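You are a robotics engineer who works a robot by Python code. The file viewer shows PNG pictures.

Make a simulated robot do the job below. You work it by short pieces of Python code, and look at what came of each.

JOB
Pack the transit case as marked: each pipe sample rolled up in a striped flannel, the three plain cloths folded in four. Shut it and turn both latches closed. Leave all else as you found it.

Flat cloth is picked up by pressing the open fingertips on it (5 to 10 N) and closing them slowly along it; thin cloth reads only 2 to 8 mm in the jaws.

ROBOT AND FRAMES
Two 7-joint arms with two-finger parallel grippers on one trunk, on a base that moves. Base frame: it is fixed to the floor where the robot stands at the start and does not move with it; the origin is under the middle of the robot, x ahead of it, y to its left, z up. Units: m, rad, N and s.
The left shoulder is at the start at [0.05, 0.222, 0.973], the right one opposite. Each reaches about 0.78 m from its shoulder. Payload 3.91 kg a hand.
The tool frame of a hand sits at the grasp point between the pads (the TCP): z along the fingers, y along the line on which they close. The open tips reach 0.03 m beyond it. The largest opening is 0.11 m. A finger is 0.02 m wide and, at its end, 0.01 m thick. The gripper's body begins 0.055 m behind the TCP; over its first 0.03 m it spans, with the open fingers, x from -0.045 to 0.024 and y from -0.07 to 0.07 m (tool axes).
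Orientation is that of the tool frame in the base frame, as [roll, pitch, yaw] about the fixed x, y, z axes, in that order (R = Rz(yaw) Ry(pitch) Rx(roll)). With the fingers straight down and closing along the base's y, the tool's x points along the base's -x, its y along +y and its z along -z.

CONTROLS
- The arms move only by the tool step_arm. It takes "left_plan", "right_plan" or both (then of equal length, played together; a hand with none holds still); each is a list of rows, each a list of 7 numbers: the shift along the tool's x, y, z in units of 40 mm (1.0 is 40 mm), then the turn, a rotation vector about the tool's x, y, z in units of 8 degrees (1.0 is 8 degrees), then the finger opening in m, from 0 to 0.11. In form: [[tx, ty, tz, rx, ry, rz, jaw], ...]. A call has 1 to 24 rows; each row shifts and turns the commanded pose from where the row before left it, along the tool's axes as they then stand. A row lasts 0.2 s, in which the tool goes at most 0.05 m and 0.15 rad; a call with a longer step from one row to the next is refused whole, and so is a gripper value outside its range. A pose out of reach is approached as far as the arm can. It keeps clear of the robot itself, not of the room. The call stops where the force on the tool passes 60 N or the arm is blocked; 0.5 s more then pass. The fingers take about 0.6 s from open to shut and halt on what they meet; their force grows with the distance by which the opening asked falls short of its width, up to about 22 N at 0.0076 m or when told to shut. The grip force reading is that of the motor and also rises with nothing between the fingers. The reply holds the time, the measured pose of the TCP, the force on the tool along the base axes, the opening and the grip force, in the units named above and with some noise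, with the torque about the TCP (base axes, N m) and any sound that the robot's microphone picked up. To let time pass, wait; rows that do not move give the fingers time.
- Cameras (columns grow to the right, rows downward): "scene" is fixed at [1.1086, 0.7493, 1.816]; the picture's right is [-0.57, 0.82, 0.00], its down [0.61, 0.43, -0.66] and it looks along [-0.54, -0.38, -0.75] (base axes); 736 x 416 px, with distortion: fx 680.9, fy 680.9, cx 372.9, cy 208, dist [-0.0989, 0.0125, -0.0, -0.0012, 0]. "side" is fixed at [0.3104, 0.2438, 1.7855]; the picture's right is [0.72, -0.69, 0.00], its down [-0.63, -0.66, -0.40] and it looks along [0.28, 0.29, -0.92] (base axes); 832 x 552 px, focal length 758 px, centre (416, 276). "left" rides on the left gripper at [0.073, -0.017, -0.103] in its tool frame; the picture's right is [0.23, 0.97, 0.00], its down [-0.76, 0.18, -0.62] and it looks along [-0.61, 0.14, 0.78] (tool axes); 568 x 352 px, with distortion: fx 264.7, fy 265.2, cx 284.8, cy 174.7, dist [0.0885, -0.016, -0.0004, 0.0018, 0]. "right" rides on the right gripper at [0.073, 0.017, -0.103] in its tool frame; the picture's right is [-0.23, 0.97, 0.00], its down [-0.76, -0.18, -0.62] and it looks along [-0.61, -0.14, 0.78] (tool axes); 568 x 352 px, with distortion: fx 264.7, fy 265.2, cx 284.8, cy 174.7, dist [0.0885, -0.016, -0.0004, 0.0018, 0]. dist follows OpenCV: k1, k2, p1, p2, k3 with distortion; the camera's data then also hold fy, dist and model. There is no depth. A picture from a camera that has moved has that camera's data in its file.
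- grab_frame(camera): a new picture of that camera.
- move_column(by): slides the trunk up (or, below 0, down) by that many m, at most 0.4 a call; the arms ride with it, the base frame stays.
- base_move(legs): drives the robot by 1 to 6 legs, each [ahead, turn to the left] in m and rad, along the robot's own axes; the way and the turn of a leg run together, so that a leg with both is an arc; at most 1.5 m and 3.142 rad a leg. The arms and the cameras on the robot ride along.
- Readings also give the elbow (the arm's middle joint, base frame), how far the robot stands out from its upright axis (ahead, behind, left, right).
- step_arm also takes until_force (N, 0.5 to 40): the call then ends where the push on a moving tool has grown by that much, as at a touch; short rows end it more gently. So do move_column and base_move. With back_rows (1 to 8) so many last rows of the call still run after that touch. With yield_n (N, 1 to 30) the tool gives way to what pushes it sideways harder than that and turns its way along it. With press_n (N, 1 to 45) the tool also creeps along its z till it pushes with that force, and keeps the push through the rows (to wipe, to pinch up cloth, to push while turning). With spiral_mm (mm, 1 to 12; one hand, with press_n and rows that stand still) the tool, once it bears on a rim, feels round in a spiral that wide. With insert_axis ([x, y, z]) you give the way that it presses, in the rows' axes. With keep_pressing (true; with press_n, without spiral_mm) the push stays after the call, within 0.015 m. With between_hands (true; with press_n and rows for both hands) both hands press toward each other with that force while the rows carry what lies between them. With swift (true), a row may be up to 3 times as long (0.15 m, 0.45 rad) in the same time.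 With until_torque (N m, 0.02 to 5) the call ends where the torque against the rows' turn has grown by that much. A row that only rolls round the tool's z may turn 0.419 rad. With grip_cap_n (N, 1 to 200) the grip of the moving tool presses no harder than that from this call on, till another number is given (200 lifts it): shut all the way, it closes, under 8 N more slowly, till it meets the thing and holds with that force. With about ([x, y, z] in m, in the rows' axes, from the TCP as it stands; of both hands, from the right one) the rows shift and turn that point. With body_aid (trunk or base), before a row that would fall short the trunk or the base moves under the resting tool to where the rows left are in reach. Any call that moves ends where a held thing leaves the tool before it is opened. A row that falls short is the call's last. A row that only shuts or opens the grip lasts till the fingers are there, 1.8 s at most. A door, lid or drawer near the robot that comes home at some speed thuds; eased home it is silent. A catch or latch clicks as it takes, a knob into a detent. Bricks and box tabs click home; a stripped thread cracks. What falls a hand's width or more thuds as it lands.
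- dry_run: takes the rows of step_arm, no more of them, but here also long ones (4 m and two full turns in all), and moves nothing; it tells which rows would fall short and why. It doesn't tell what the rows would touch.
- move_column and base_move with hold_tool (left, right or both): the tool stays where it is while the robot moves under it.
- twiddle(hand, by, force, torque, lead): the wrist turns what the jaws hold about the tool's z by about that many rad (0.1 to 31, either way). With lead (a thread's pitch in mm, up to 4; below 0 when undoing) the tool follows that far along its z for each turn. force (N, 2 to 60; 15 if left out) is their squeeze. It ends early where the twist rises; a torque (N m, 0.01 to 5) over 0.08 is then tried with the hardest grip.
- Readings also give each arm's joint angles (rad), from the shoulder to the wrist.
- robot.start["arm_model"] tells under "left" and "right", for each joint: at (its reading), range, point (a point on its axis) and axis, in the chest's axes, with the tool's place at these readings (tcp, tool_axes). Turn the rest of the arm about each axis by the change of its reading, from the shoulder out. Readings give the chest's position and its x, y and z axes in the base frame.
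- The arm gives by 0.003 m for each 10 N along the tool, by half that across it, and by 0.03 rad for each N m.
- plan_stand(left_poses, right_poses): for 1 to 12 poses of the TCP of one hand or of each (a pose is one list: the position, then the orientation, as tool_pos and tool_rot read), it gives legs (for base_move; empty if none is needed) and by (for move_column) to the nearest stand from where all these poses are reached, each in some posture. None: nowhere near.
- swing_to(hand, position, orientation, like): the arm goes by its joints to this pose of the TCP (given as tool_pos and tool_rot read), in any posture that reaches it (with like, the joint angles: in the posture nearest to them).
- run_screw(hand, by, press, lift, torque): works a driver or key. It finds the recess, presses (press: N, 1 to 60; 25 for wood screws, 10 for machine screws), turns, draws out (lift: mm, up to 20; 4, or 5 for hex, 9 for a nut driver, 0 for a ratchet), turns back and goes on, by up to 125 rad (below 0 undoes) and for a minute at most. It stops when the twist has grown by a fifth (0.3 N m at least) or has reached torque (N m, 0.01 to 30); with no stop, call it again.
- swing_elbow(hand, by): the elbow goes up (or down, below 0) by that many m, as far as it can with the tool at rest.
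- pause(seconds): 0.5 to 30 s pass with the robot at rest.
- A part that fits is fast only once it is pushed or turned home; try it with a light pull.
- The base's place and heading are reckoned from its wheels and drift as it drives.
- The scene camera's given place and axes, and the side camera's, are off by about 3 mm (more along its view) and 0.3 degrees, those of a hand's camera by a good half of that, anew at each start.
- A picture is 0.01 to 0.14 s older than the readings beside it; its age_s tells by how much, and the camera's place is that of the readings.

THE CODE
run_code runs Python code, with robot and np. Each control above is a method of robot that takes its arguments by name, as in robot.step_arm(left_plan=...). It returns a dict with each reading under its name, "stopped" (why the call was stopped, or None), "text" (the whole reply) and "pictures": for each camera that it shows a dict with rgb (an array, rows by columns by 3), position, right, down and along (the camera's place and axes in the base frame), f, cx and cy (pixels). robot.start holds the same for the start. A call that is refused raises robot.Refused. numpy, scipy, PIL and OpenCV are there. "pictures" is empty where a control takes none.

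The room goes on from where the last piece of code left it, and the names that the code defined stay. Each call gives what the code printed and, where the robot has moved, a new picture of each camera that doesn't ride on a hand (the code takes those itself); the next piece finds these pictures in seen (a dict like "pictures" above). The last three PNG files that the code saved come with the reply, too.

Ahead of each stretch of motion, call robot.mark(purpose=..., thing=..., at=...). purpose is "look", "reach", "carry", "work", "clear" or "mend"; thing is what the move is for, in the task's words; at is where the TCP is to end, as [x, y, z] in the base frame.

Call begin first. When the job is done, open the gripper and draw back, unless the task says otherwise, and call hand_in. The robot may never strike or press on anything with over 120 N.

Request:
begin()

```text
The code runs in /workdir/runs/start0.
t: 0.0
left_tool_pos: [0.3116, 0.3943, 1.1394]
left_tool_rot: [3.142, 0.002, -3.138]
left_wrist_force: [0.0, 0.0, 0.0]
left_moment: [0.0, 0.0, 0.0]
left_opening: 0.1101
left_grip_force: 0.1
left_joint angles: [0.094, 2.487, 0.216, 1.4, 2.484, -1.93, 0.072]
left_elbow: [0.047, 0.4, 1.213]
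right_tool_pos: [0.4027, 0.0221, 1.0706]
right_tool_rot: [3.14, 0.0, 3.142]
right_wrist_force: [0.0, 0.0, 0.0]
right_moment: [0.0, 0.0, 0.0]
right_opening: 0.1101
right_grip_force: 0.1
right_joint angles: [2.48, 0.019, -1.955, 1.129, -0.618, 1.71, -2.147]
right_elbow: [0.239, -0.209, 1.204]
trunk travel left (down, up): [-0.215, 0.267]
robot x, y, heading: [-0.0007, -0.0021, -0.002]
stands out: [0.45, 0.29, 0.47, 0.29]
chest position: [-0.0, 0.0, 0.9733]
chest axes: [[1.0, 0.0, 0.0], [0.0, 1.0, 0.0], [0.0, 0.0, 1.0]]
at 0 s; pictures: scene, side
```

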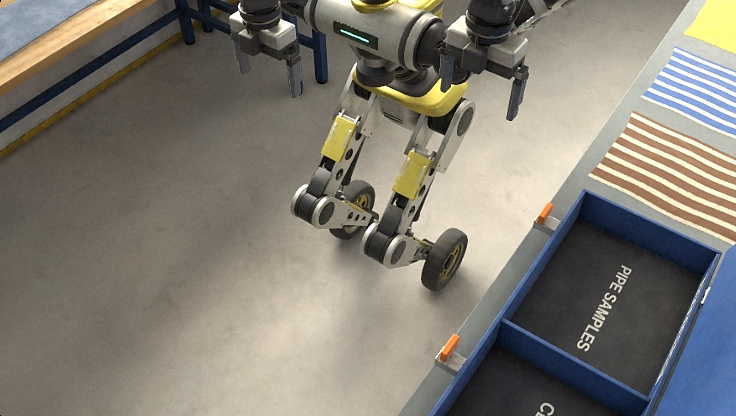

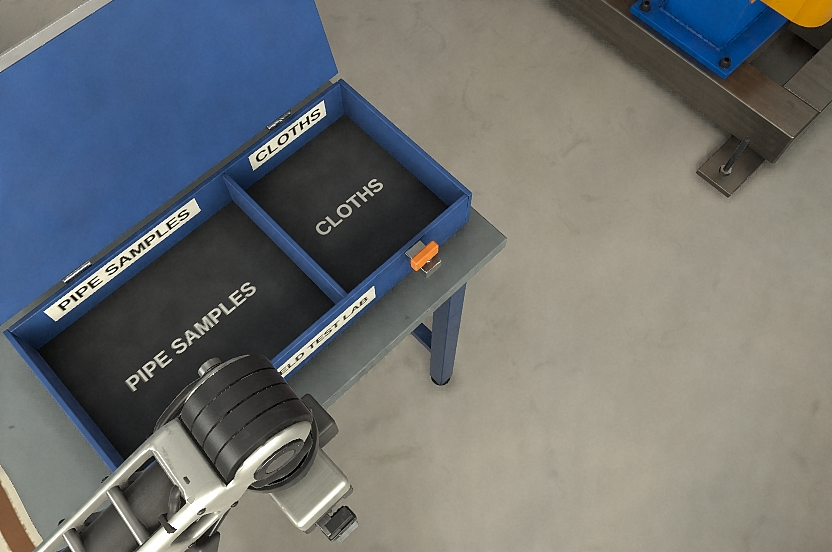

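```python
import numpy as np, cv2, json
from PIL import Image
print(robot.start.keys())
for k,v in robot.start.items():
    if k not in('pictures',): print(k, v)
for c,p in robot.start['pictures'].items():
    print(c,{k:v for k,v in p.items() if k!='rgb'})
for c in ['left','right']:
    r=robot.grab_frame(camera=c)
    p=r['pictures'][c]
    print(c,{k:v for k,v in p.items() if k!='rgb'})
    Image.fromarray(p['rgb']).resize((1136,704),Image.LANCZOS).save(f'{c}.png')
print([m for m in dir(robot) if not m.startswith('_')])
```

```text
dict_keys(['stopped', 'text', 't', 'left_tool_pos', 'left_tool_rot', 'left_wrist_force', 'left_moment', 'left_opening', 'left_grip_force', 'left_joint angles', 'left_elbow', 'right_tool_pos', 'right_tool_rot', 'right_wrist_force', 'right_moment', 'right_opening', 'right_grip_force', 'right_joint angles', 'right_elbow', 'trunk travel left (down, up)', 'robot x, y, heading', 'stands out', 'chest position', 'chest axes', 'pictures', 'arm_model'])
stopped None
text t: 0.0
left_tool_pos: [0.3116, 0.3943, 1.1394]
left_tool_rot: [3.142, 0.002, -3.138]
left_wrist_force: [0.0, 0.0, 0.0]
left_moment: [0.0, 0.0, 0.0]
left_opening: 0.1101
left_grip_force: 0.1
left_joint angles: [0.094, 2.487, 0.216, 1.4, 2.484, -1.93, 0.072]
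left_elbow: [0.047, 0.4, 1.213]
right_tool_pos: [0.4027, 0.0221, 1.0706]
right_tool_rot: [3.14, 0.0, 3.142]
right_wrist_force: [0.0, 0.0, 0.0]
right_moment: [0.0, 0.0, 0.0]
right_opening: 0.1101
right_grip_force: 0.1
right_joint angles: [2.48, 0.019, -1.955, 1.129, -0.618, 1.71, -2.147]
right_elbow: [0.239, -0.209, 1.204]
trunk travel left (down, up): [-0.215, 0.267]
robot x, y, heading: [-0.0007, -0.0021, -0.002]
stands out: [0.45, 0.29, 0.47, 0.29]
chest position: [-0.0, 0.0, 0.9733]
chest axes: [[1.0, 0.0, 0.0], [0.0, 1.0, 0.0], [0.0, 0.0, 1.0]]
t 0.0
left_tool_pos [0.3116, 0.3943, 1.1394]
left_tool_rot [3.142, 0.002, -3.138]
left_wrist_force [0.0, 0.0, 0.0]
left_moment [0.0, 0.0, 0.0]
left_opening 0.1101
left_grip_force 0.1
left_joint angles [0.094, 2.487, 0.216, 1.4, 2.484, -1.93, 0.072]
left_elbow [0.047, 0.4, 1.213]
right_tool_pos [0.4027, 0.0221, 1.0706]
right_tool_rot [3.14, 0.0, 3.142]
right_wrist_force [0.0, 0.0, 0.0]
right_moment [0.0, 0.0, 0.0]
right_opening 0.1101
right_grip_force 0.1
right_joint angles [2.48, 0.019, -1.955, 1.129, -0.618, 1.71, -2.147]
right_elbow [0.239, -0.209, 1.204]
trunk travel left (down, up) [-0.215, 0.267]
robot x, y, heading [-0.0007, -0.0021, -0.002]
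stands out [0.45, 0.29, 0.47, 0.29]
chest position [-0.0, 0.0, 0.9733]
chest axes [[1.0, 0.0, 0.0], [0.0, 1.0, 0.0], [0.0, 0.0, 1.0]]
arm_model {'left': {'at': [0.09355, 2.48744, 0.21607, 1.39888, 2.48378, -1.92981, 0.07191], 'range': [[-1.15192, 2.96706], [-0.40143, 2.56563], [-2.56563, 2.56563], [0.03491, 2.51327], [-2.86234, 2.86234], [-2.00713, 2.00713], [-3.00197, 3.00197]], 'point': [[0.05, 0.1578, 0.0], [0.05, 0.2222, 0.0], [0.0434, 0.2766, 0.0705], [0.0471, 0.3999, 0.2396], [0.1284, 0.4066, 0.2869], [0.3112, 0.3942, 0.3561], [0.3113, 0.3942, 0.3011]], 'axis': [[0.0, -1.0, 0.0], [0.9956, 0.0, 0.0935], [0.0742, -0.6085, -0.7901], [0.2691, 0.7751, -0.5717], [-0.9334, 0.0636, -0.3531], [-0.0678, -0.9977, -0.0005], [-0.0019, -0.0004, 1.0]], 'slides': [False, False, False, False, False, False, False], 'tcp': [0.3116, 0.3943, 0.1661], 'tool_axes': [[-1.0, -0.0041, -0.0019], [-0.0041, 1.0, 0.0004], [0.0019, 0.0004, -1.0]]}, 'right': {'at': [2.48046, 0.0185, -1.95529, 1.12975, -0.6182, 1.71007, -2.14606], 'range': [[-1.15192, 2.96706], [-0.40143, 2.56563], [-2.56563, 2.56563], [0.03491, 2.51327], [-2.86234, 2.86234], [-2.00713, 2.00713], [-3.00197, 3.00197]], 'point': [[0.05, -0.1578, 0.0], [0.05, -0.2222, 0.0], [0.1048, -0.2239, 0.0705], [0.2388, -0.2092, 0.2305], [0.297, -0.1409, 0.2596], [0.4026, 0.0217, 0.2872], [0.4026, 0.0218, 0.2322]], 'axis': [[0.0, -1.0, 0.0], [0.7893, 0.0, -0.614], [0.6139, -0.0185, 0.7892], [-0.7275, 0.375, 0.5746], [0.5392, 0.8303, 0.1409], [-0.8387, 0.5446, 0.0011], [0.0002, 0.0023, -1.0]], 'slides': [False, False, False, False, False, False, False], 'tcp': [0.4027, 0.0221, 0.0972], 'tool_axes': [[-1.0, 0.0006, -0.0002], [0.0006, 1.0, 0.0023], [0.0002, 0.0023, -1.0]]}}
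scene {'position': array([1.1086, 0.7493, 1.816 ]), 'right': array([-0.5743,  0.8186,  0.    ]), 'down': array([ 0.6116,  0.4291, -0.6647]), 'along': array([-0.5441, -0.3818, -0.7471]), 'f': 680.9, 'cx': 372.9, 'cy': 208.0, 'fy': 680.9, 'dist': array([-0.0989,  0.0125, -0.    , -0.0012,  0.    ]), 'model': 'radial', 'age_s': 0.11}
right {'position': array([0.3313, 0.0385, 1.174 ]), 'right': array([0.2288, 0.9735, 0.0036]), 'down': array([ 0.7609, -0.1811,  0.6232]), 'along': array([ 0.6073, -0.1399, -0.7821]), 'f': 264.7, 'cx': 284.8, 'cy': 174.7, 'fy': 265.2, 'dist': array([ 0.0885, -0.016 , -0.0004,  0.0018,  0.    ]), 'model': 'radial', 'age_s': 0.126}
left {'position': array([0.2394, 0.3765, 1.243 ]), 'right': array([-2.304e-01,  9.731e-01,  8.000e-04]), 'down': array([0.7594, 0.1792, 0.6254]), 'along': array([ 0.6085,  0.1448, -0.7802]), 'f': 264.7, 'cx': 284.8, 'cy': 174.7, 'fy': 265.2, 'dist': array([ 0.0885, -0.016 , -0.0004,  0.0018,  0.    ]), 'model': 'radial', 'age_s': 0.101}
side {'position': array([0.3104, 0.2438, 1.7855]), 'right': array([ 0.7219, -0.6919,  0.    ]), 'down': array([-0.6333, -0.6607, -0.4031]), 'along': array([ 0.2789,  0.291 , -0.9152]), 'f': 758.3, 'cx': 416.0, 'cy': 276.0, 'age_s': 0.123}
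left {'position': array([0.2394, 0.3765, 1.243 ]), 'right': array([-2.304e-01,  9.731e-01,  8.000e-04]), 'down': array([0.7594, 0.1792, 0.6254]), 'along': array([ 0.6085,  0.1448, -0.7802]), 'f': 264.7, 'cx': 284.8, 'cy': 174.7, 'fy': 265.2, 'dist': array([ 0.0885, -0.016 , -0.0004,  0.0018,  0.    ]), 'model': 'radial', 'age_s': 0.101}
right {'position': array([0.3313, 0.0385, 1.174 ]), 'right': array([0.2288, 0.9735, 0.0036]), 'down': array([ 0.7609, -0.1811,  0.6232]), 'along': array([ 0.6073, -0.1399, -0.7821]), 'f': 264.7, 'cx': 284.8, 'cy': 174.7, 'fy': 265.2, 'dist': array([ 0.0885, -0.016 , -0.0004,  0.0018,  0.    ]), 'model': 'radial', 'age_s': 0.126}
['Refused', 'start']
at 0 s; pictures: left.png, right.png
```

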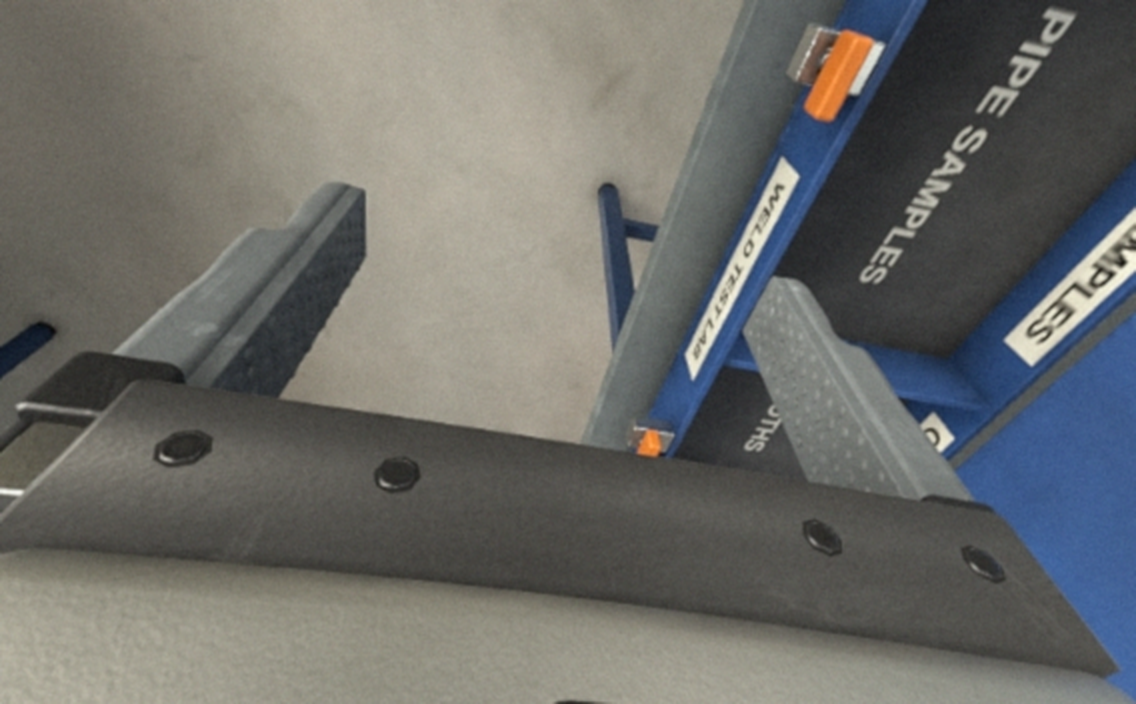

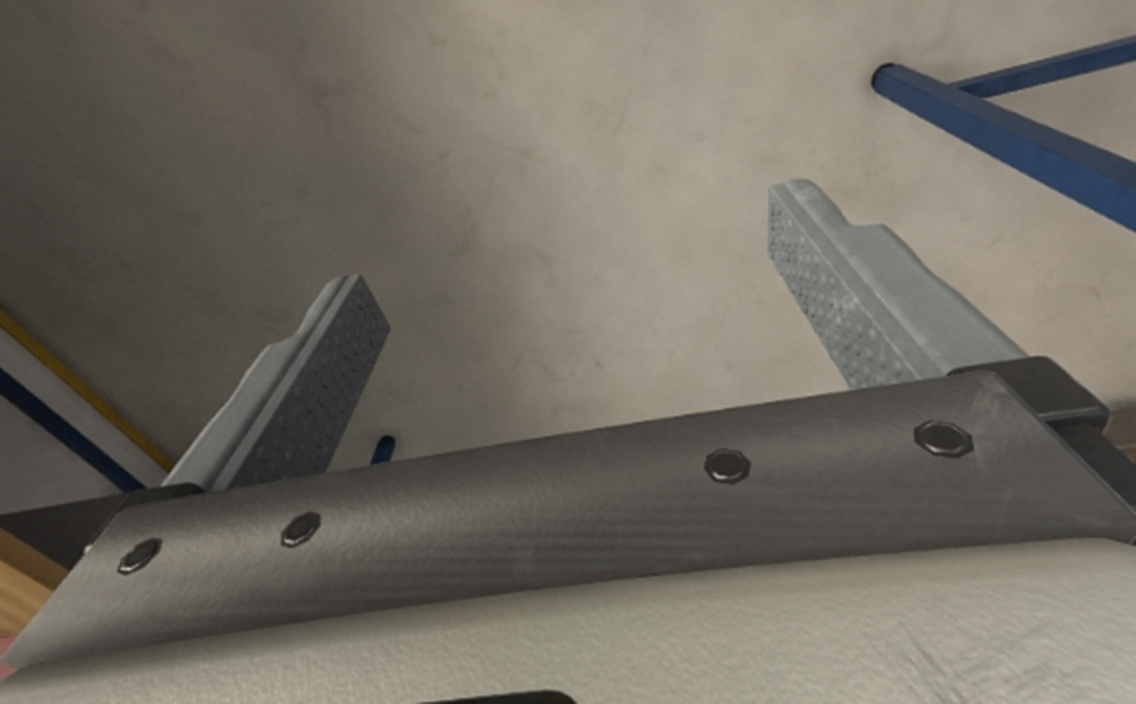

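```python
from scipy.spatial.transform import Rotation as Rot
def K_of(p):
    return np.array([[p['f'],0,p['cx']],[0,p.get('fy',p['f']),p['cy']],[0,0,1.]])
def D_of(p): return np.array(p.get('dist',np.zeros(5)),float)
def Rc(p):
    M=np.array([p['right'],p['down'],p['along']],float).T
    u,s,vt=np.linalg.svd(M); return u@vt
def ray(p,uv):
    uv=np.array(uv,float).reshape(-1,1,2)
    n=cv2.undistortPointsIter(uv,K_of(p),D_of(p),None,None,(cv2.TERM_CRITERIA_COUNT|cv2.TERM_CRITERIA_EPS,50,1e-9)).reshape(-1,2)
    d=np.c_[n,np.ones(len(n))]@Rc(p).T
    return d/np.linalg.norm(d,axis=1,keepdims=True)
def onz(p,uv,z):
    d=ray(p,uv); o=np.array(p['position'])
    t=(z-o[2])/d[:,2]
    return (o+d*t[:,None]).squeeze()
def proj(p,X):
    X=np.array(X,float).reshape(-1,3)
    Xc=(X-np.array(p['position']))@Rc(p)
    uv,_=cv2.projectPoints(Xc,np.zeros(3),np.zeros(3),K_of(p),D_of(p))
    return uv.reshape(-1,2).squeeze()
def tri(obs):
    A=np.zeros((3,3));b=np.zeros(3)
    for p,uv in obs:
        d=ray(p,uv)[0];o=np.array(p['position']);M=np.eye(3)-np.outer(d,d)
        A+=M;b+=M@o
    X=np.linalg.solve(A,b)
    return X,[np.round(proj(p,X)-np.array(uv),1) for p,uv in obs]
def crop(p,box,s,name,grid=True):
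    im=p['rgb'] if isinstance(p,dict) else p
    x0,y0,x1,y1=box
    c=cv2.resize(im[y0:y1,x0:x1],None,fx=s,fy=s,interpolation=cv2.INTER_CUBIC).copy()
    if grid:
        step=10 if (x1-x0)<=130 else (20 if (x1-x0)<=300 else 50)
        for x in range((x0//step+1)*step,x1,step):
            X=int((x-x0+.5)*s); cv2.line(c,(X,0),(X,8),(255,255,0),1); cv2.putText(c,str(x),(X-12,20),0,0.4,(255,255,0),1)
        for y in range((y0//step+1)*step,y1,step):
            Y=int((y-y0+.5)*s); cv2.line(c,(0,Y),(8,Y),(255,255,0),1); cv2.putText(c,str(y),(10,Y+4),0,0.4,(255,255,0),1)
    Image.fromarray(c).save(name)
def grab(c): return robot.grab_frame(camera=c)['pictures'][c]
S0=grab('scene');D0=grab('side');L0=grab('left');R0=grab('right')
crop(S0,(400,0,736,416),3,'a.png'); crop(D0,(0,0,560,552),2,'b.png'); crop(S0,(0,0,400,200),3,'c.png')
```

```text
at 0 s; pictures: a.png, b.png, c.png
```

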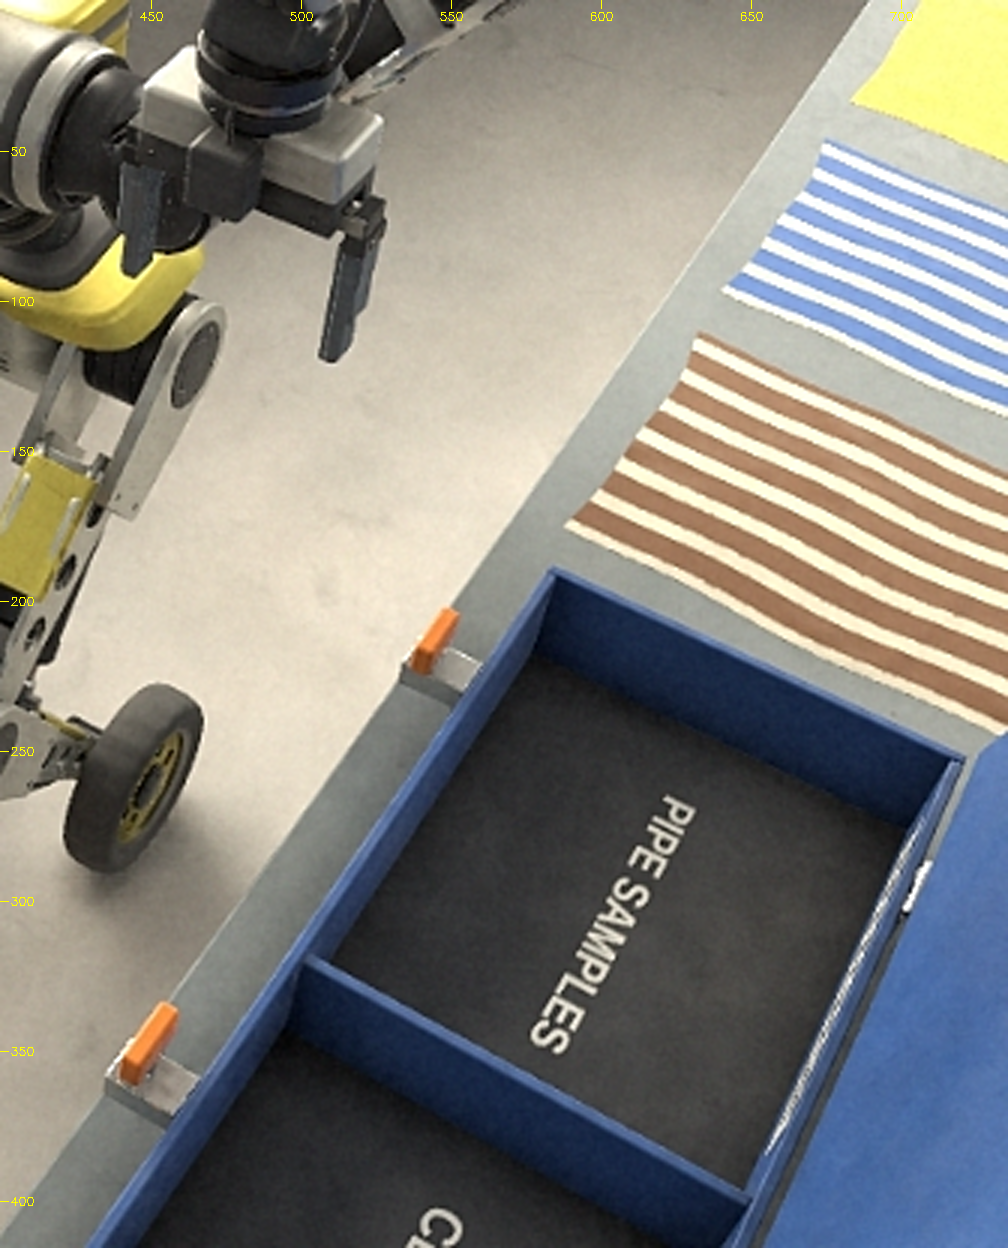

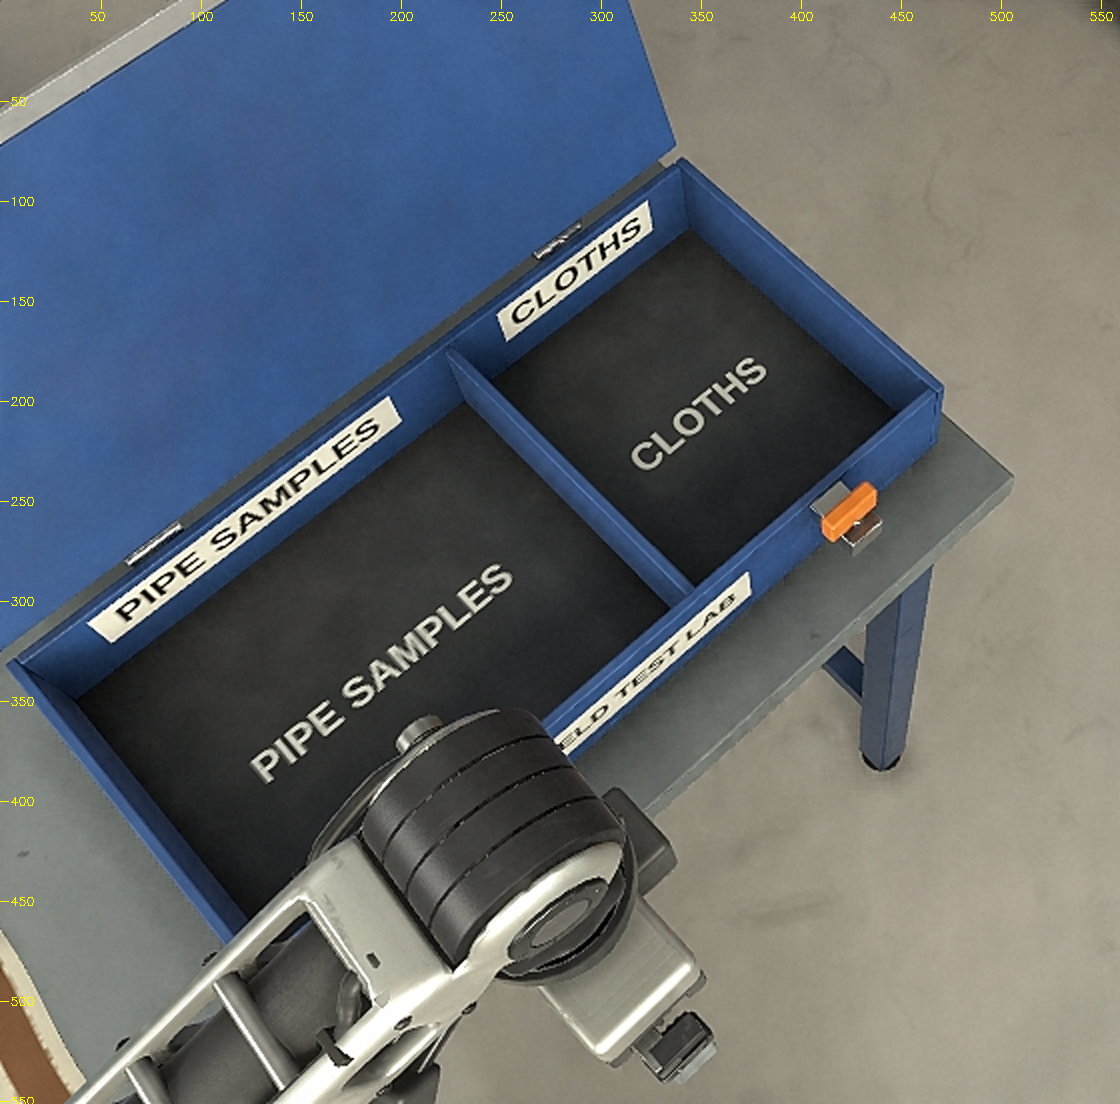

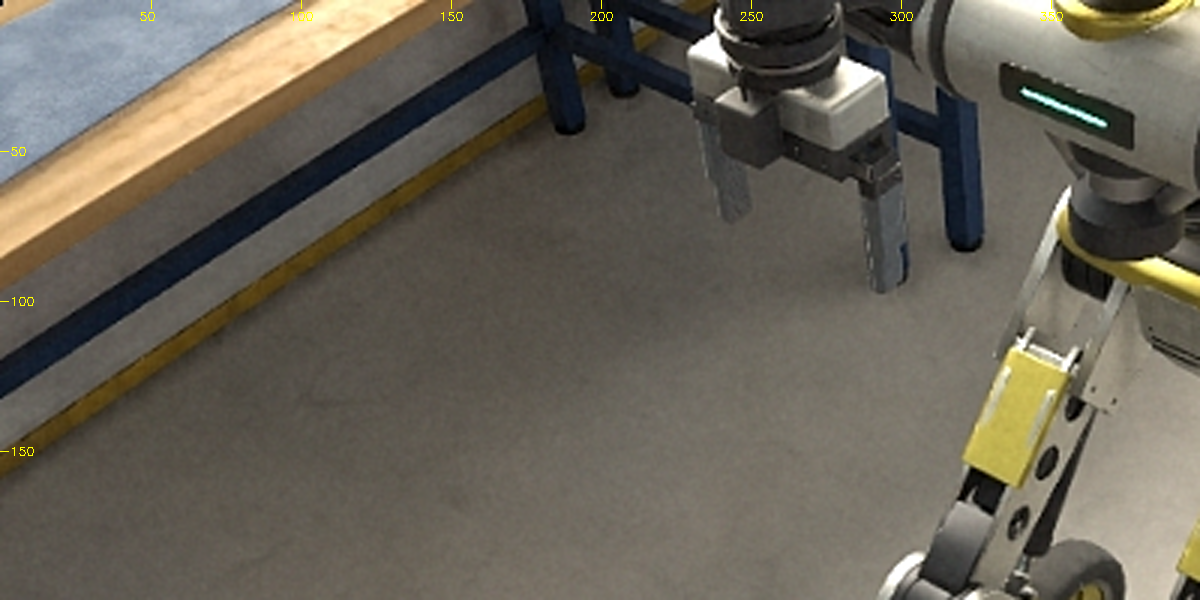

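```python
np.set_printoptions(precision=4,suppress=True,linewidth=150)
for n,a,b in [('div front',(503,319.5),(344.5,299)),('div back',(649,399),(225,175)),('backleft top',(720.3,253),(4,331.3)),('latchR',(449.5,345),(424.5,252.5)),
              ('P',(629,267.5),(125.5,381)),('S end',(582,349),(255,286)),('floor div back',(625,412),(233,201))]:
    print(n,*tri([(S0,a),(D0,b)]))
print(tri([(S0,(545,212)),(L0,(420,36))]))
print(tri([(S0,(449.5,345)),(L0,(325,222)),(D0,(424.5,252.5))]))
```

```text
div front [0.4985 0.5779 0.8698] [array([-1.5,  0.1]), array([-1.7, -0.5])]
div back [0.5013 0.8305 0.8751] [array([-1.3,  0.2]), array([-1.4, -0.6])]
backleft top [0.1563 0.8402 0.8768] [array([-0.6,  0.2]), array([-0.9, -0.3])]
latchR [0.6085 0.5401 0.9069] [array([-0.5,  0. ]), array([-0.6, -0.1])]
P [0.2244 0.7107 0.8108] [array([-0.3,  0.1]), array([-0.4, -0.1])]
S end [0.4335 0.7047 0.805 ] [array([-2.3,  0.3]), array([-2.7, -0.9])]
floor div back [0.4989 0.8182 0.8143] [array([ 4.1, -0.6]), array([4.2, 1.5])]
(array([0.2748, 0.5416, 0.9038]), [array([-0.2,  0. ]), array([ 0.4, -0.1])])
(array([0.6065, 0.5411, 0.9012]), [array([0.4, 1.3]), array([-1.2,  1.7]), array([-2.3,  2.2])])
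at 0 s; pictures: none, as the robot has not moved
```

```python
def ortho(p,z,xr,yr,res=0.002,name=None,grid=0.1,R=None):
    xs=np.arange(xr[0],xr[1],res); ys=np.arange(yr[1],yr[0],-res)
    X,Y=np.meshgrid(xs,ys); P=np.c_[X.ravel(),Y.ravel(),np.full(X.size,z)]
    if R is not None: P=R(P)
    Xc=(P-np.array(p['position']))@Rc(p)
    zc=np.maximum(Xc[:,2],1e-3); xn=Xc[:,0]/zc; yn=Xc[:,1]/zc
    d=D_of(p); r2=xn*xn+yn*yn; k=1+d[0]*r2+d[1]*r2*r2+d[4]*r2**3
    xd=xn*k+2*d[2]*xn*yn+d[3]*(r2+2*xn*xn); yd=yn*k+d[2]*(r2+2*yn*yn)+2*d[3]*xn*yn
    u=p['f']*xd+p['cx']; v=p.get('fy',p['f'])*yd+p['cy']
    bad=(Xc[:,2]<0.01)|(r2>2.2); u[bad]=-10; v[bad]=-10
    im=cv2.remap(p['rgb'],u.reshape(X.shape).astype('f4'),v.reshape(X.shape).astype('f4'),cv2.INTER_CUBIC).copy()
    if grid:
        ov=im.copy()
        for x in np.arange(np.ceil(xr[0]/grid)*grid,xr[1],grid):
            i=int(round((x-xr[0])/res)); cv2.line(ov,(i,0),(i,im.shape[0]),(0,255,255),1)
        for y in np.arange(np.ceil(yr[0]/grid)*grid,yr[1],grid):
            j=int(round((yr[1]-y)/res)); cv2.line(ov,(0,j),(im.shape[1],j),(0,255,255),1)
        im=cv2.addWeighted(ov,.3,im,.7,0)
        for x in np.arange(np.ceil(xr[0]/grid)*grid,xr[1],grid):
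            i=int(round((x-xr[0])/res)); cv2.putText(im,f'{x:.2f}',(i+2,12),0,0.4,(255,0,255),1)
        for y in np.arange(np.ceil(yr[0]/grid)*grid,yr[1],grid):
            j=int(round((yr[1]-y)/res)); cv2.putText(im,f'{y:.2f}',(2,j-2),0,0.4,(255,0,255),1)
    if name: Image.fromarray(im).save(name)
    return im
ortho(S0,0.80,(-1.0,0.9),(0.3,1.2),0.0015,'a.png')
ortho(D0,0.80,(-0.1,0.9),(0.3,1.2),0.001,'b.png')
ortho(S0,0.80,(-0.5,1.2),(-1.2,0.2),0.002,'c.png')
```

```text
at 0 s; pictures: a.png, b.png, c.png
```

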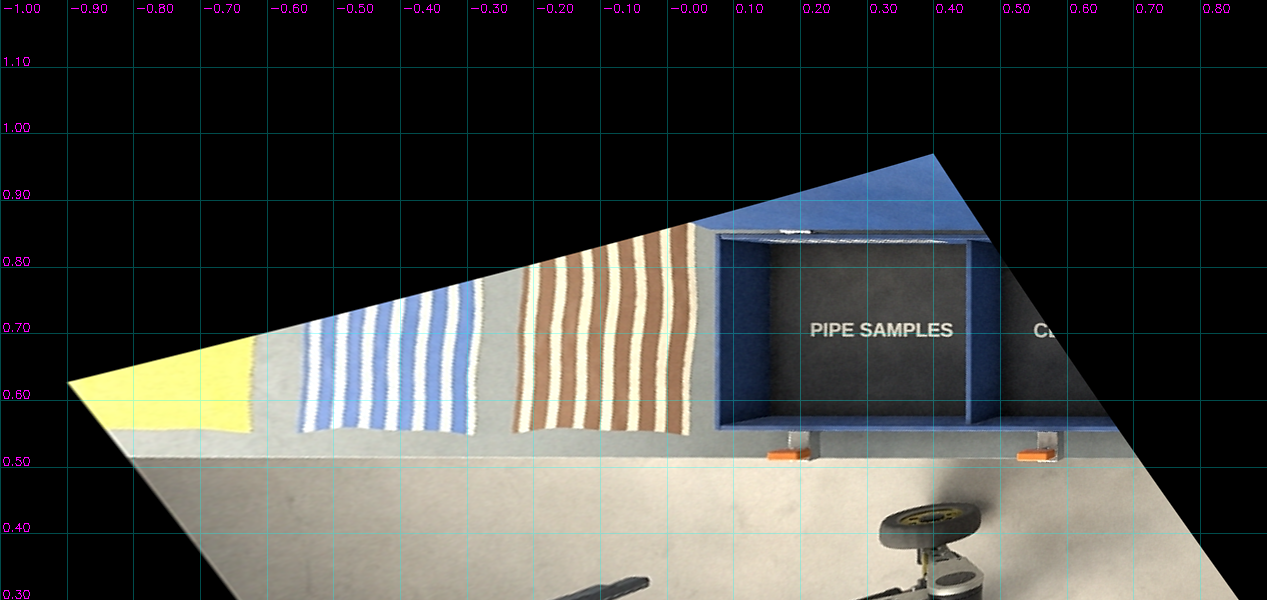

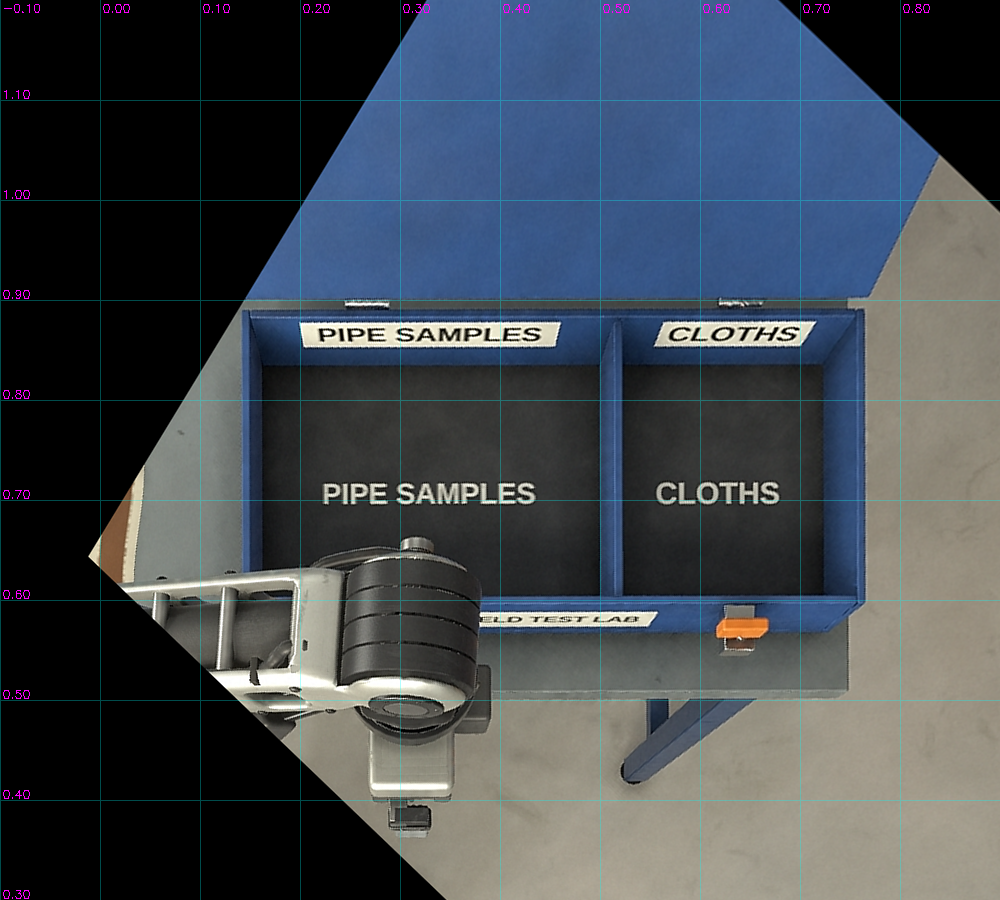

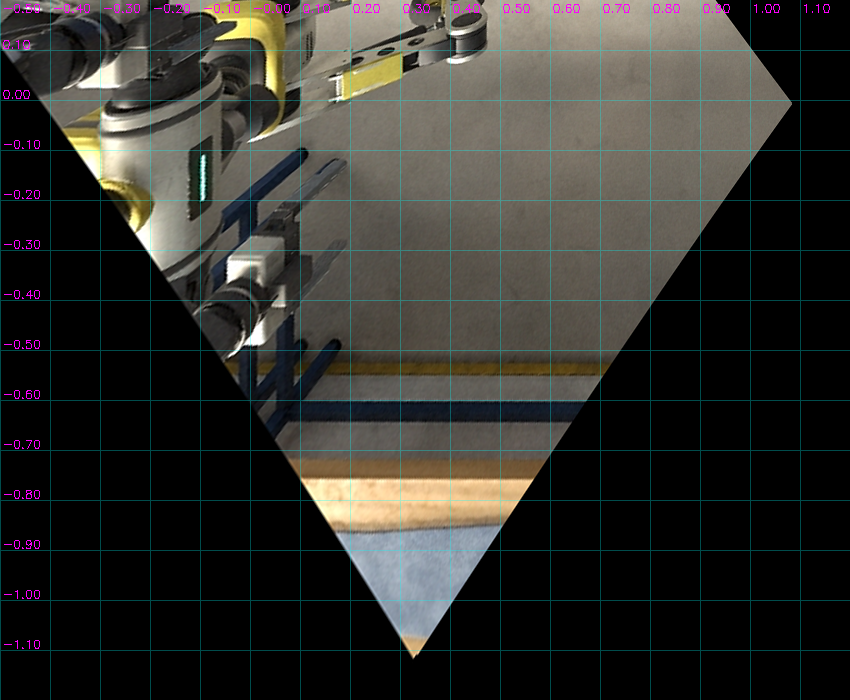

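```python
for n,uv in [('leg1',(190,42)),('leg2',(208,30)),('leg3',(322,81))]:
    print(n,onz(S0,uv,0))
print('side leg',onz(D0,(441,382),0))
print('right cam legs',onz(R0,(442,39),0),onz(R0,(193,221),0), 'left cam',onz(L0,(304,95),0),onz(L0,(24,165),0))
print('wheels',onz(S0,(435,288),0),onz(S0,(345,238),0))
print('machine foot',onz(D0,(728,196),0),onz(D0,(697,172),0),onz(D0,(570,20),0))
print('pink',onz(R0,(3,335),0.8),onz(R0,(3,335),0.9),onz(R0,(3,335),0.7))
crop(R0,(0,140,200,352),5,'a.png')
crop(L0,(0,100,200,352),4,'b.png')
ortho(R0,0.80,(0.2,2.0),(-1.6,0.2),0.002,'c.png')
```

```text
leg1 [-0.5702 -1.463   0.    ]
leg2 [-0.6884 -1.463   0.    ]
leg3 [-0.6867 -0.7775  0.    ]
side leg [0.704 0.567 0.   ]
right cam legs [0.7266 0.5796 0.    ] [ 1.4783 -0.8393  0.    ] left cam [0.7097 0.5838 0.    ] [ 1.4737 -0.8104  0.    ]
wheels [-0.0456  0.1852  0.    ] [-0.046  -0.1779  0.    ]
machine foot [1.6255 0.3993 0.    ] [ 1.6254  0.5038 -0.    ] [1.7755 1.0998 0.    ]
pink [ 1.021  -0.9871  0.8   ] [ 0.8366 -0.7129  0.9   ] [ 1.2054 -1.2613  0.7   ]
at 0 s; pictures: a.png, b.png, c.png
```

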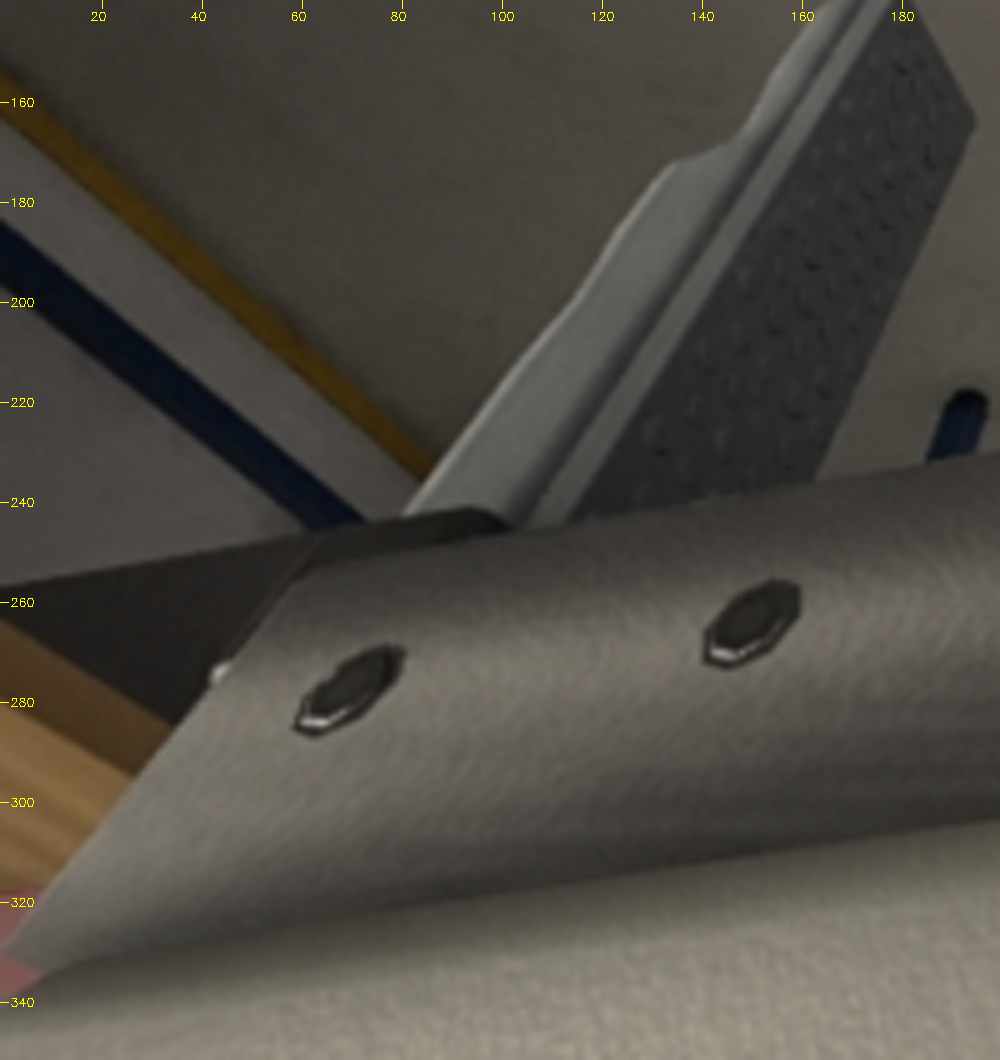

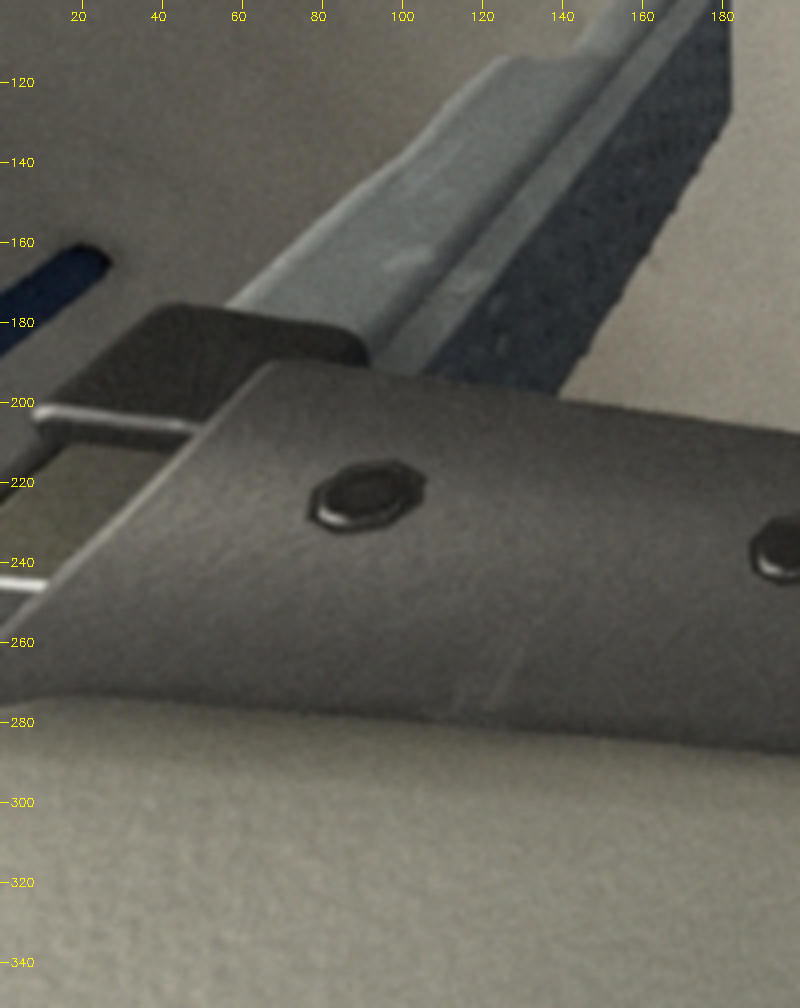

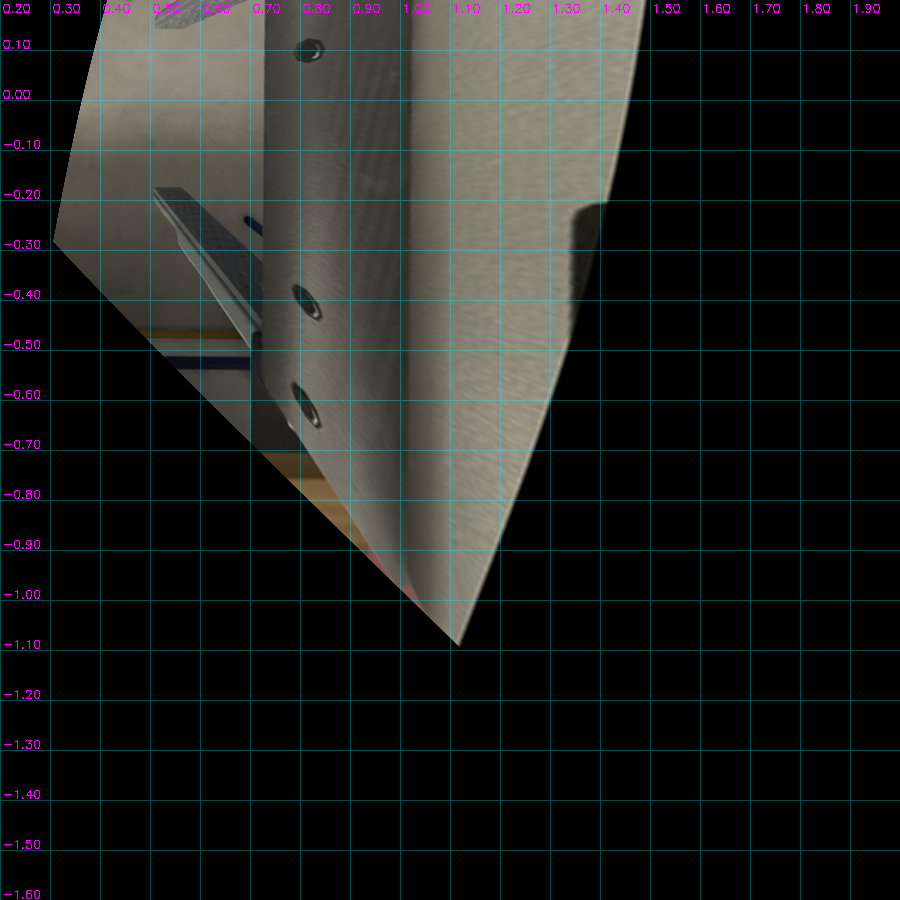

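```python
from scipy.optimize import least_squares
AM=robot.start['arm_model']
def fk(side,q,full=False):
    m=AM[side]; R=np.eye(3); t=np.zeros(3); pts=[]
    for i in range(7):
        a=np.array(m['axis'][i]);a/=np.linalg.norm(a);p=np.array(m['point'][i])
        pts.append(R@p+t)
        Ri=Rot.from_rotvec(a*(q[i]-m['at'][i])).as_matrix()
        t=t+R@(p-Ri@p); R=R@Ri
    P=R@np.array(m['tcp'])+t; T=R@np.array(m['tool_axes']).T
    return (P,T,pts) if full else (P,T)
def ik(side,P,T,q0,w=0.002):
    rg=np.array(AM[side]['range']); q0=np.clip(q0,rg[:,0]+.051,rg[:,1]-.051)
    def f(q):
        p,t=fk(side,q)
        return np.r_[p-P,0.2*Rot.from_matrix(t@T.T).as_rotvec(),w*(q-q0)]
    s=least_squares(f,q0,bounds=(rg[:,0]+.05,rg[:,1]-.05),max_nfev=60)
    return s.x,np.linalg.norm(s.fun[:6])
def Rz(a): return Rot.from_euler('z',a).as_matrix()
def Rx(a): return Rot.from_euler('x',a).as_matrix()
def Ry(a): return Rot.from_euler('y',a).as_matrix()
DOWN=np.diag([-1.,1,-1])
for s in ['left','right']:
    P,T,pts=fk(s,AM[s]['at'],True); print(np.array(pts))
    print(np.linalg.norm(pts[3]-pts[1]),np.linalg.norm(pts[5]-pts[3]))
for zc in [0.973,1.05,1.12,1.2]:
    print('chest',zc)
    for y in [0.0,0.15,0.3]:
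        row=[];q=np.array(AM['left']['at'])
        for x in [0.25,0.3,0.4,0.5,0.55,0.6,0.63]:
            q,e=ik('left',np.array([x,y,0.83-zc]),DOWN,q); row.append(round(e*1000))
        print(y,row,q.round(2))
```

```text
[[0.05   0.1578 0.    ]
 [0.05   0.2222 0.    ]
 [0.0434 0.2766 0.0705]
 [0.0471 0.3999 0.2396]
 [0.1284 0.4066 0.2869]
 [0.3112 0.3942 0.3561]
 [0.3113 0.3942 0.3011]]
0.2983183869626544 0.2887101487651586
[[ 0.05   -0.1578  0.    ]
 [ 0.05   -0.2222  0.    ]
 [ 0.1048 -0.2239  0.0705]
 [ 0.2388 -0.2092  0.2305]
 [ 0.297  -0.1409  0.2596]
 [ 0.4026  0.0217  0.2872]
 [ 0.4026  0.0218  0.2322]]
0.2982359636261194 0.28872156137012006
chest 0.973
0.0 [73, 73, 86, 117, 138, 162, 178] [-1.1   2.52  1.08  1.65  1.89 -0.83  0.91]
0.15 [11, 0, 0, 28, 54, 83, 102] [-1.1   2.52  1.    1.43  1.97 -1.04  0.66]
0.3 [10, 0, 0, 0, 0, 35, 56] [-1.1   2.52  0.83  1.12  2.1  -1.17  0.3 ]
chest 1.05
0.0 [91, 91, 104, 135, 156, 180, 195] [-1.1   2.52  0.93  1.71  1.87 -0.68  0.93]
0.15 [13, 0, 5, 45, 71, 100, 119] [-1.1   2.52  0.82  1.52  1.98 -0.82  0.67]
0.3 [12, 0, 0, 0, 18, 52, 73] [-1.1   2.52  0.63  1.25  2.17 -0.91  0.31]
chest 1.12
0.0 [118, 118, 131, 161, 181, 205, 220] [-1.1   2.52  0.81  1.76  1.83 -0.56  0.95]
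0.15 [18, 17, 35, 73, 99, 127, 145] [-1.1   2.52  0.68  1.59  1.96 -0.64  0.7 ]
0.3 [0, 0, 0, 0, 0, 0, 5] [ 1.35  0.18 -0.8   0.14  0.82 -1.43 -0.08]
chest 1.2
0.0 [161, 161, 173, 201, 221, 243, 258] [-1.1   2.52  0.69  1.81  1.77 -0.44  0.99]
0.15 [68, 68, 84, 119, 142, 168, 185] [-1.1   2.52  0.54  1.66  1.92 -0.47  0.73]
0.3 [0, 0, 0, 0, 0, 0, 19] [ 1.21  0.17 -0.75  0.14  0.78 -1.25 -0.08]
at 0 s; pictures: none, as the robot has not moved
```

```python
def ony(p,uv,y):
    d=ray(p,uv)[0];o=np.array(p['position']);return o+d*(y-o[1])/d[1]
print('knee',ony(S0,(390,248),0.16),ony(S0,(372,250),0.12),'hip joint',ony(S0,(466,118),0.17),'hip front',ony(S0,(392,95),0.0))
rng=np.random.default_rng(0)
def margin(side,q):
    rg=np.array(AM[side]['range']); return np.minimum(q-rg[:,0],rg[:,1]-q)
def iks(side,P,T,n=25):
    rg=np.array(AM[side]['range']); out=[]
    for i in range(n):
        q0=rg[:,0]+(rg[:,1]-rg[:,0])*(0.2+0.6*rng.random(7))
        q,e=ik(side,P,T,q0,w=0.0003)
        if e<0.002: out.append((margin(side,q).min(),q))
    out.sort(key=lambda a:-a[0]); return out
for side,sg in [('left',1),('right',-1)]:
    for yaw in [0,90,-90]:
        o=iks(side,np.array([0.42,0.17*sg,0.83-1.12]),Rz(np.radians(yaw))@DOWN)
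        print(side,yaw)
        for m,q in o[:4]: print('  ',round(m,2),q.round(2),fk(side,q,True)[2][3].round(2))
```

```text
knee [0.192  0.16   0.4371] [0.2158 0.12   0.4243] hip joint [-0.1415  0.17    0.6462] hip front [-0.0448  0.      0.7072]
left 0
   0.67 [ 1.53  0.74 -1.85  1.84  1.45 -1.28  1.12] [ 0.28  0.41 -0.02]
   0.67 [ 1.51  0.75 -1.83  1.84  1.45 -1.29  1.12] [ 0.28  0.41 -0.02]
   0.67 [ 1.57  0.73 -1.9   1.84 -1.67  1.25 -2.02] [ 0.28  0.41 -0.01]
   0.64 [ 1.59  0.73 -1.93  1.84 -1.65  1.23 -2.02] [ 0.28  0.41 -0.  ]
left 90
   0.67 [ 1.51  0.75 -1.83  1.84 -1.7   1.3  -0.45] [ 0.28  0.41 -0.02]
   0.63 [ 1.4   0.76 -1.68  1.84 -1.76  1.38 -0.47] [ 0.28  0.41 -0.04]
   0.59 [ 1.62  0.72 -1.98  1.84 -1.63  1.2  -0.44] [0.29 0.4  0.  ]
   0.39 [ 1.09  0.74 -1.29  1.84  1.22 -1.6   2.61] [ 0.26  0.41 -0.1 ]
left -90
   0.62 [ 1.38  0.76 -1.67  1.84  1.38 -1.39 -0.47] [ 0.27  0.41 -0.04]
   0.56 [ 1.31  0.76 -1.58  1.84  1.34 -1.44 -0.48] [ 0.27  0.41 -0.06]
   0.52 [ 1.25  0.76 -1.49  1.84  1.31 -1.49 -0.49] [ 0.27  0.41 -0.07]
   0.48 [ 1.2   0.76 -1.43  1.84  1.28 -1.53 -0.5 ] [ 0.26  0.41 -0.08]
right 0
   0.67 [ 1.52  0.74 -1.84  1.84 -1.69  1.29 -2.02] [ 0.28 -0.41 -0.02]
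   0.67 [ 1.46  0.75 -1.77  1.84 -1.72  1.33 -2.03] [ 0.28 -0.41 -0.03]
   0.67 [ 1.47  0.75 -1.78  1.84  1.42 -1.32  1.11] [ 0.28 -0.41 -0.03]
   0.64 [ 1.42  0.76 -1.72  1.84 -1.74  1.36 -2.03] [ 0.28 -0.41 -0.04]
right 90
   0.65 [ 1.43  0.76 -1.72  1.84  1.4  -1.36 -0.46] [ 0.28 -0.41 -0.04]
   0.63 [ 1.4   0.76 -1.69  1.84  1.39 -1.38 -0.47] [ 0.28 -0.41 -0.04]
   0.47 [ 1.18  0.76 -1.41  1.84  1.27 -1.54 -0.51] [ 0.26 -0.41 -0.08]
   0.32 [ 0.98  0.71 -1.16  1.84  1.15 -1.68 -0.56] [ 0.25 -0.4  -0.12]
right -90
   0.67 [ 1.53  0.74 -1.86  1.84 -1.68  1.28 -0.45] [ 0.28 -0.41 -0.01]
   0.67 [ 1.46  0.75 -1.77  1.84 -1.72  1.33 -0.46] [ 0.28 -0.41 -0.03]
   0.5 [ 1.69  0.69 -2.07  1.84 -1.59  1.14 -0.44] [ 0.29 -0.4   0.02]
   0.43 [ 1.12  0.75 -1.33  1.84 -1.91  1.58 -0.52] [ 0.26 -0.41 -0.1 ]
at 0 s; pictures: none, as the robot has not moved
```

```python
ST=dict(robot.start)
def upd(r,show=True):
    global ST
    ST=r
    if show:
        print('t',r['t'],'stopped',r['stopped'],'base',r.get('robot x, y, heading'),'chest z',r['chest position'][2])
        for s in ['left','right']:
            print(' ',s,r[s+'_tool_pos'],r[s+'_tool_rot'],'F',r[s+'_wrist_force'],'jaw',r[s+'_opening'],r[s+'_grip_force'],'q',r[s+'_joint angles'])
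        ex=[l for l in r['text'].split('\n') if not any(l.startswith(k) for k in ['t:','left_','right_','trunk travel','robot x','stands out','chest '])]
        if ex: print('  ',ex)
    return r
def save(p,name,s=2):
    Image.fromarray(cv2.resize(p['rgb'],None,fx=s,fy=s,interpolation=cv2.INTER_CUBIC)).save(name)
robot.mark(purpose='reach',thing='blue plain cloth',at=[0.35,-0.85,1.22])
upd(robot.move_column(by=0.15))
upd(robot.base_move(legs=[[0.33*np.pi/2,-np.pi/2],[0.12,0]]))
L1=grab('left');R1=grab('right')
Image.fromarray(np.vstack([cv2.resize(p['rgb'][::-1,::-1],None,fx=2,fy=2,interpolation=cv2.INTER_CUBIC) for p in (L1,R1)])).save('a.png')
ortho(L1,0.8,(-0.2,1.7),(-1.5,-0.6),0.0015,'b.png');ortho(R1,0.8,(-0.7,1.1),(-1.5,-0.6),0.0015,'c.png')
```

```text
t 2.4 stopped None base [-0.0007, -0.0021, -0.002] chest z 1.1238
  left [0.3118, 0.3944, 1.289] [3.142, 0.002, -3.136] F [-1.2, -0.7, -0.2] jaw 0.1101 0.0 q [0.094, 2.485, 0.216, 1.401, 2.482, -1.929, 0.075]
  right [0.4027, 0.0222, 1.2204] [3.14, 0.0, 3.14] F [2.2, 0.2, -2.9] jaw 0.1101 0.1 q [2.478, 0.019, -1.953, 1.133, -0.621, 1.709, -2.143]
t 7.3 stopped None base [0.3425, -0.4571, -1.537] chest z 1.1238
  left [0.7455, -0.7585, 1.2883] [3.142, -0.003, 1.607] F [-0.7, 0.8, -0.1] jaw 0.1101 0.1 q [0.093, 2.485, 0.218, 1.4, 2.482, -1.93, 0.073]
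  right [0.3762, -0.8613, 1.2189] [3.14, -0.005, 1.602] F [-1.4, -2.7, -0.6] jaw 0.1101 0.1 q [2.477, 0.019, -1.951, 1.131, -0.621, 1.71, -2.145]
   ['cut short: leg 1']
at 7 s; pictures: scene, side, a.png, b.png, c.png
```

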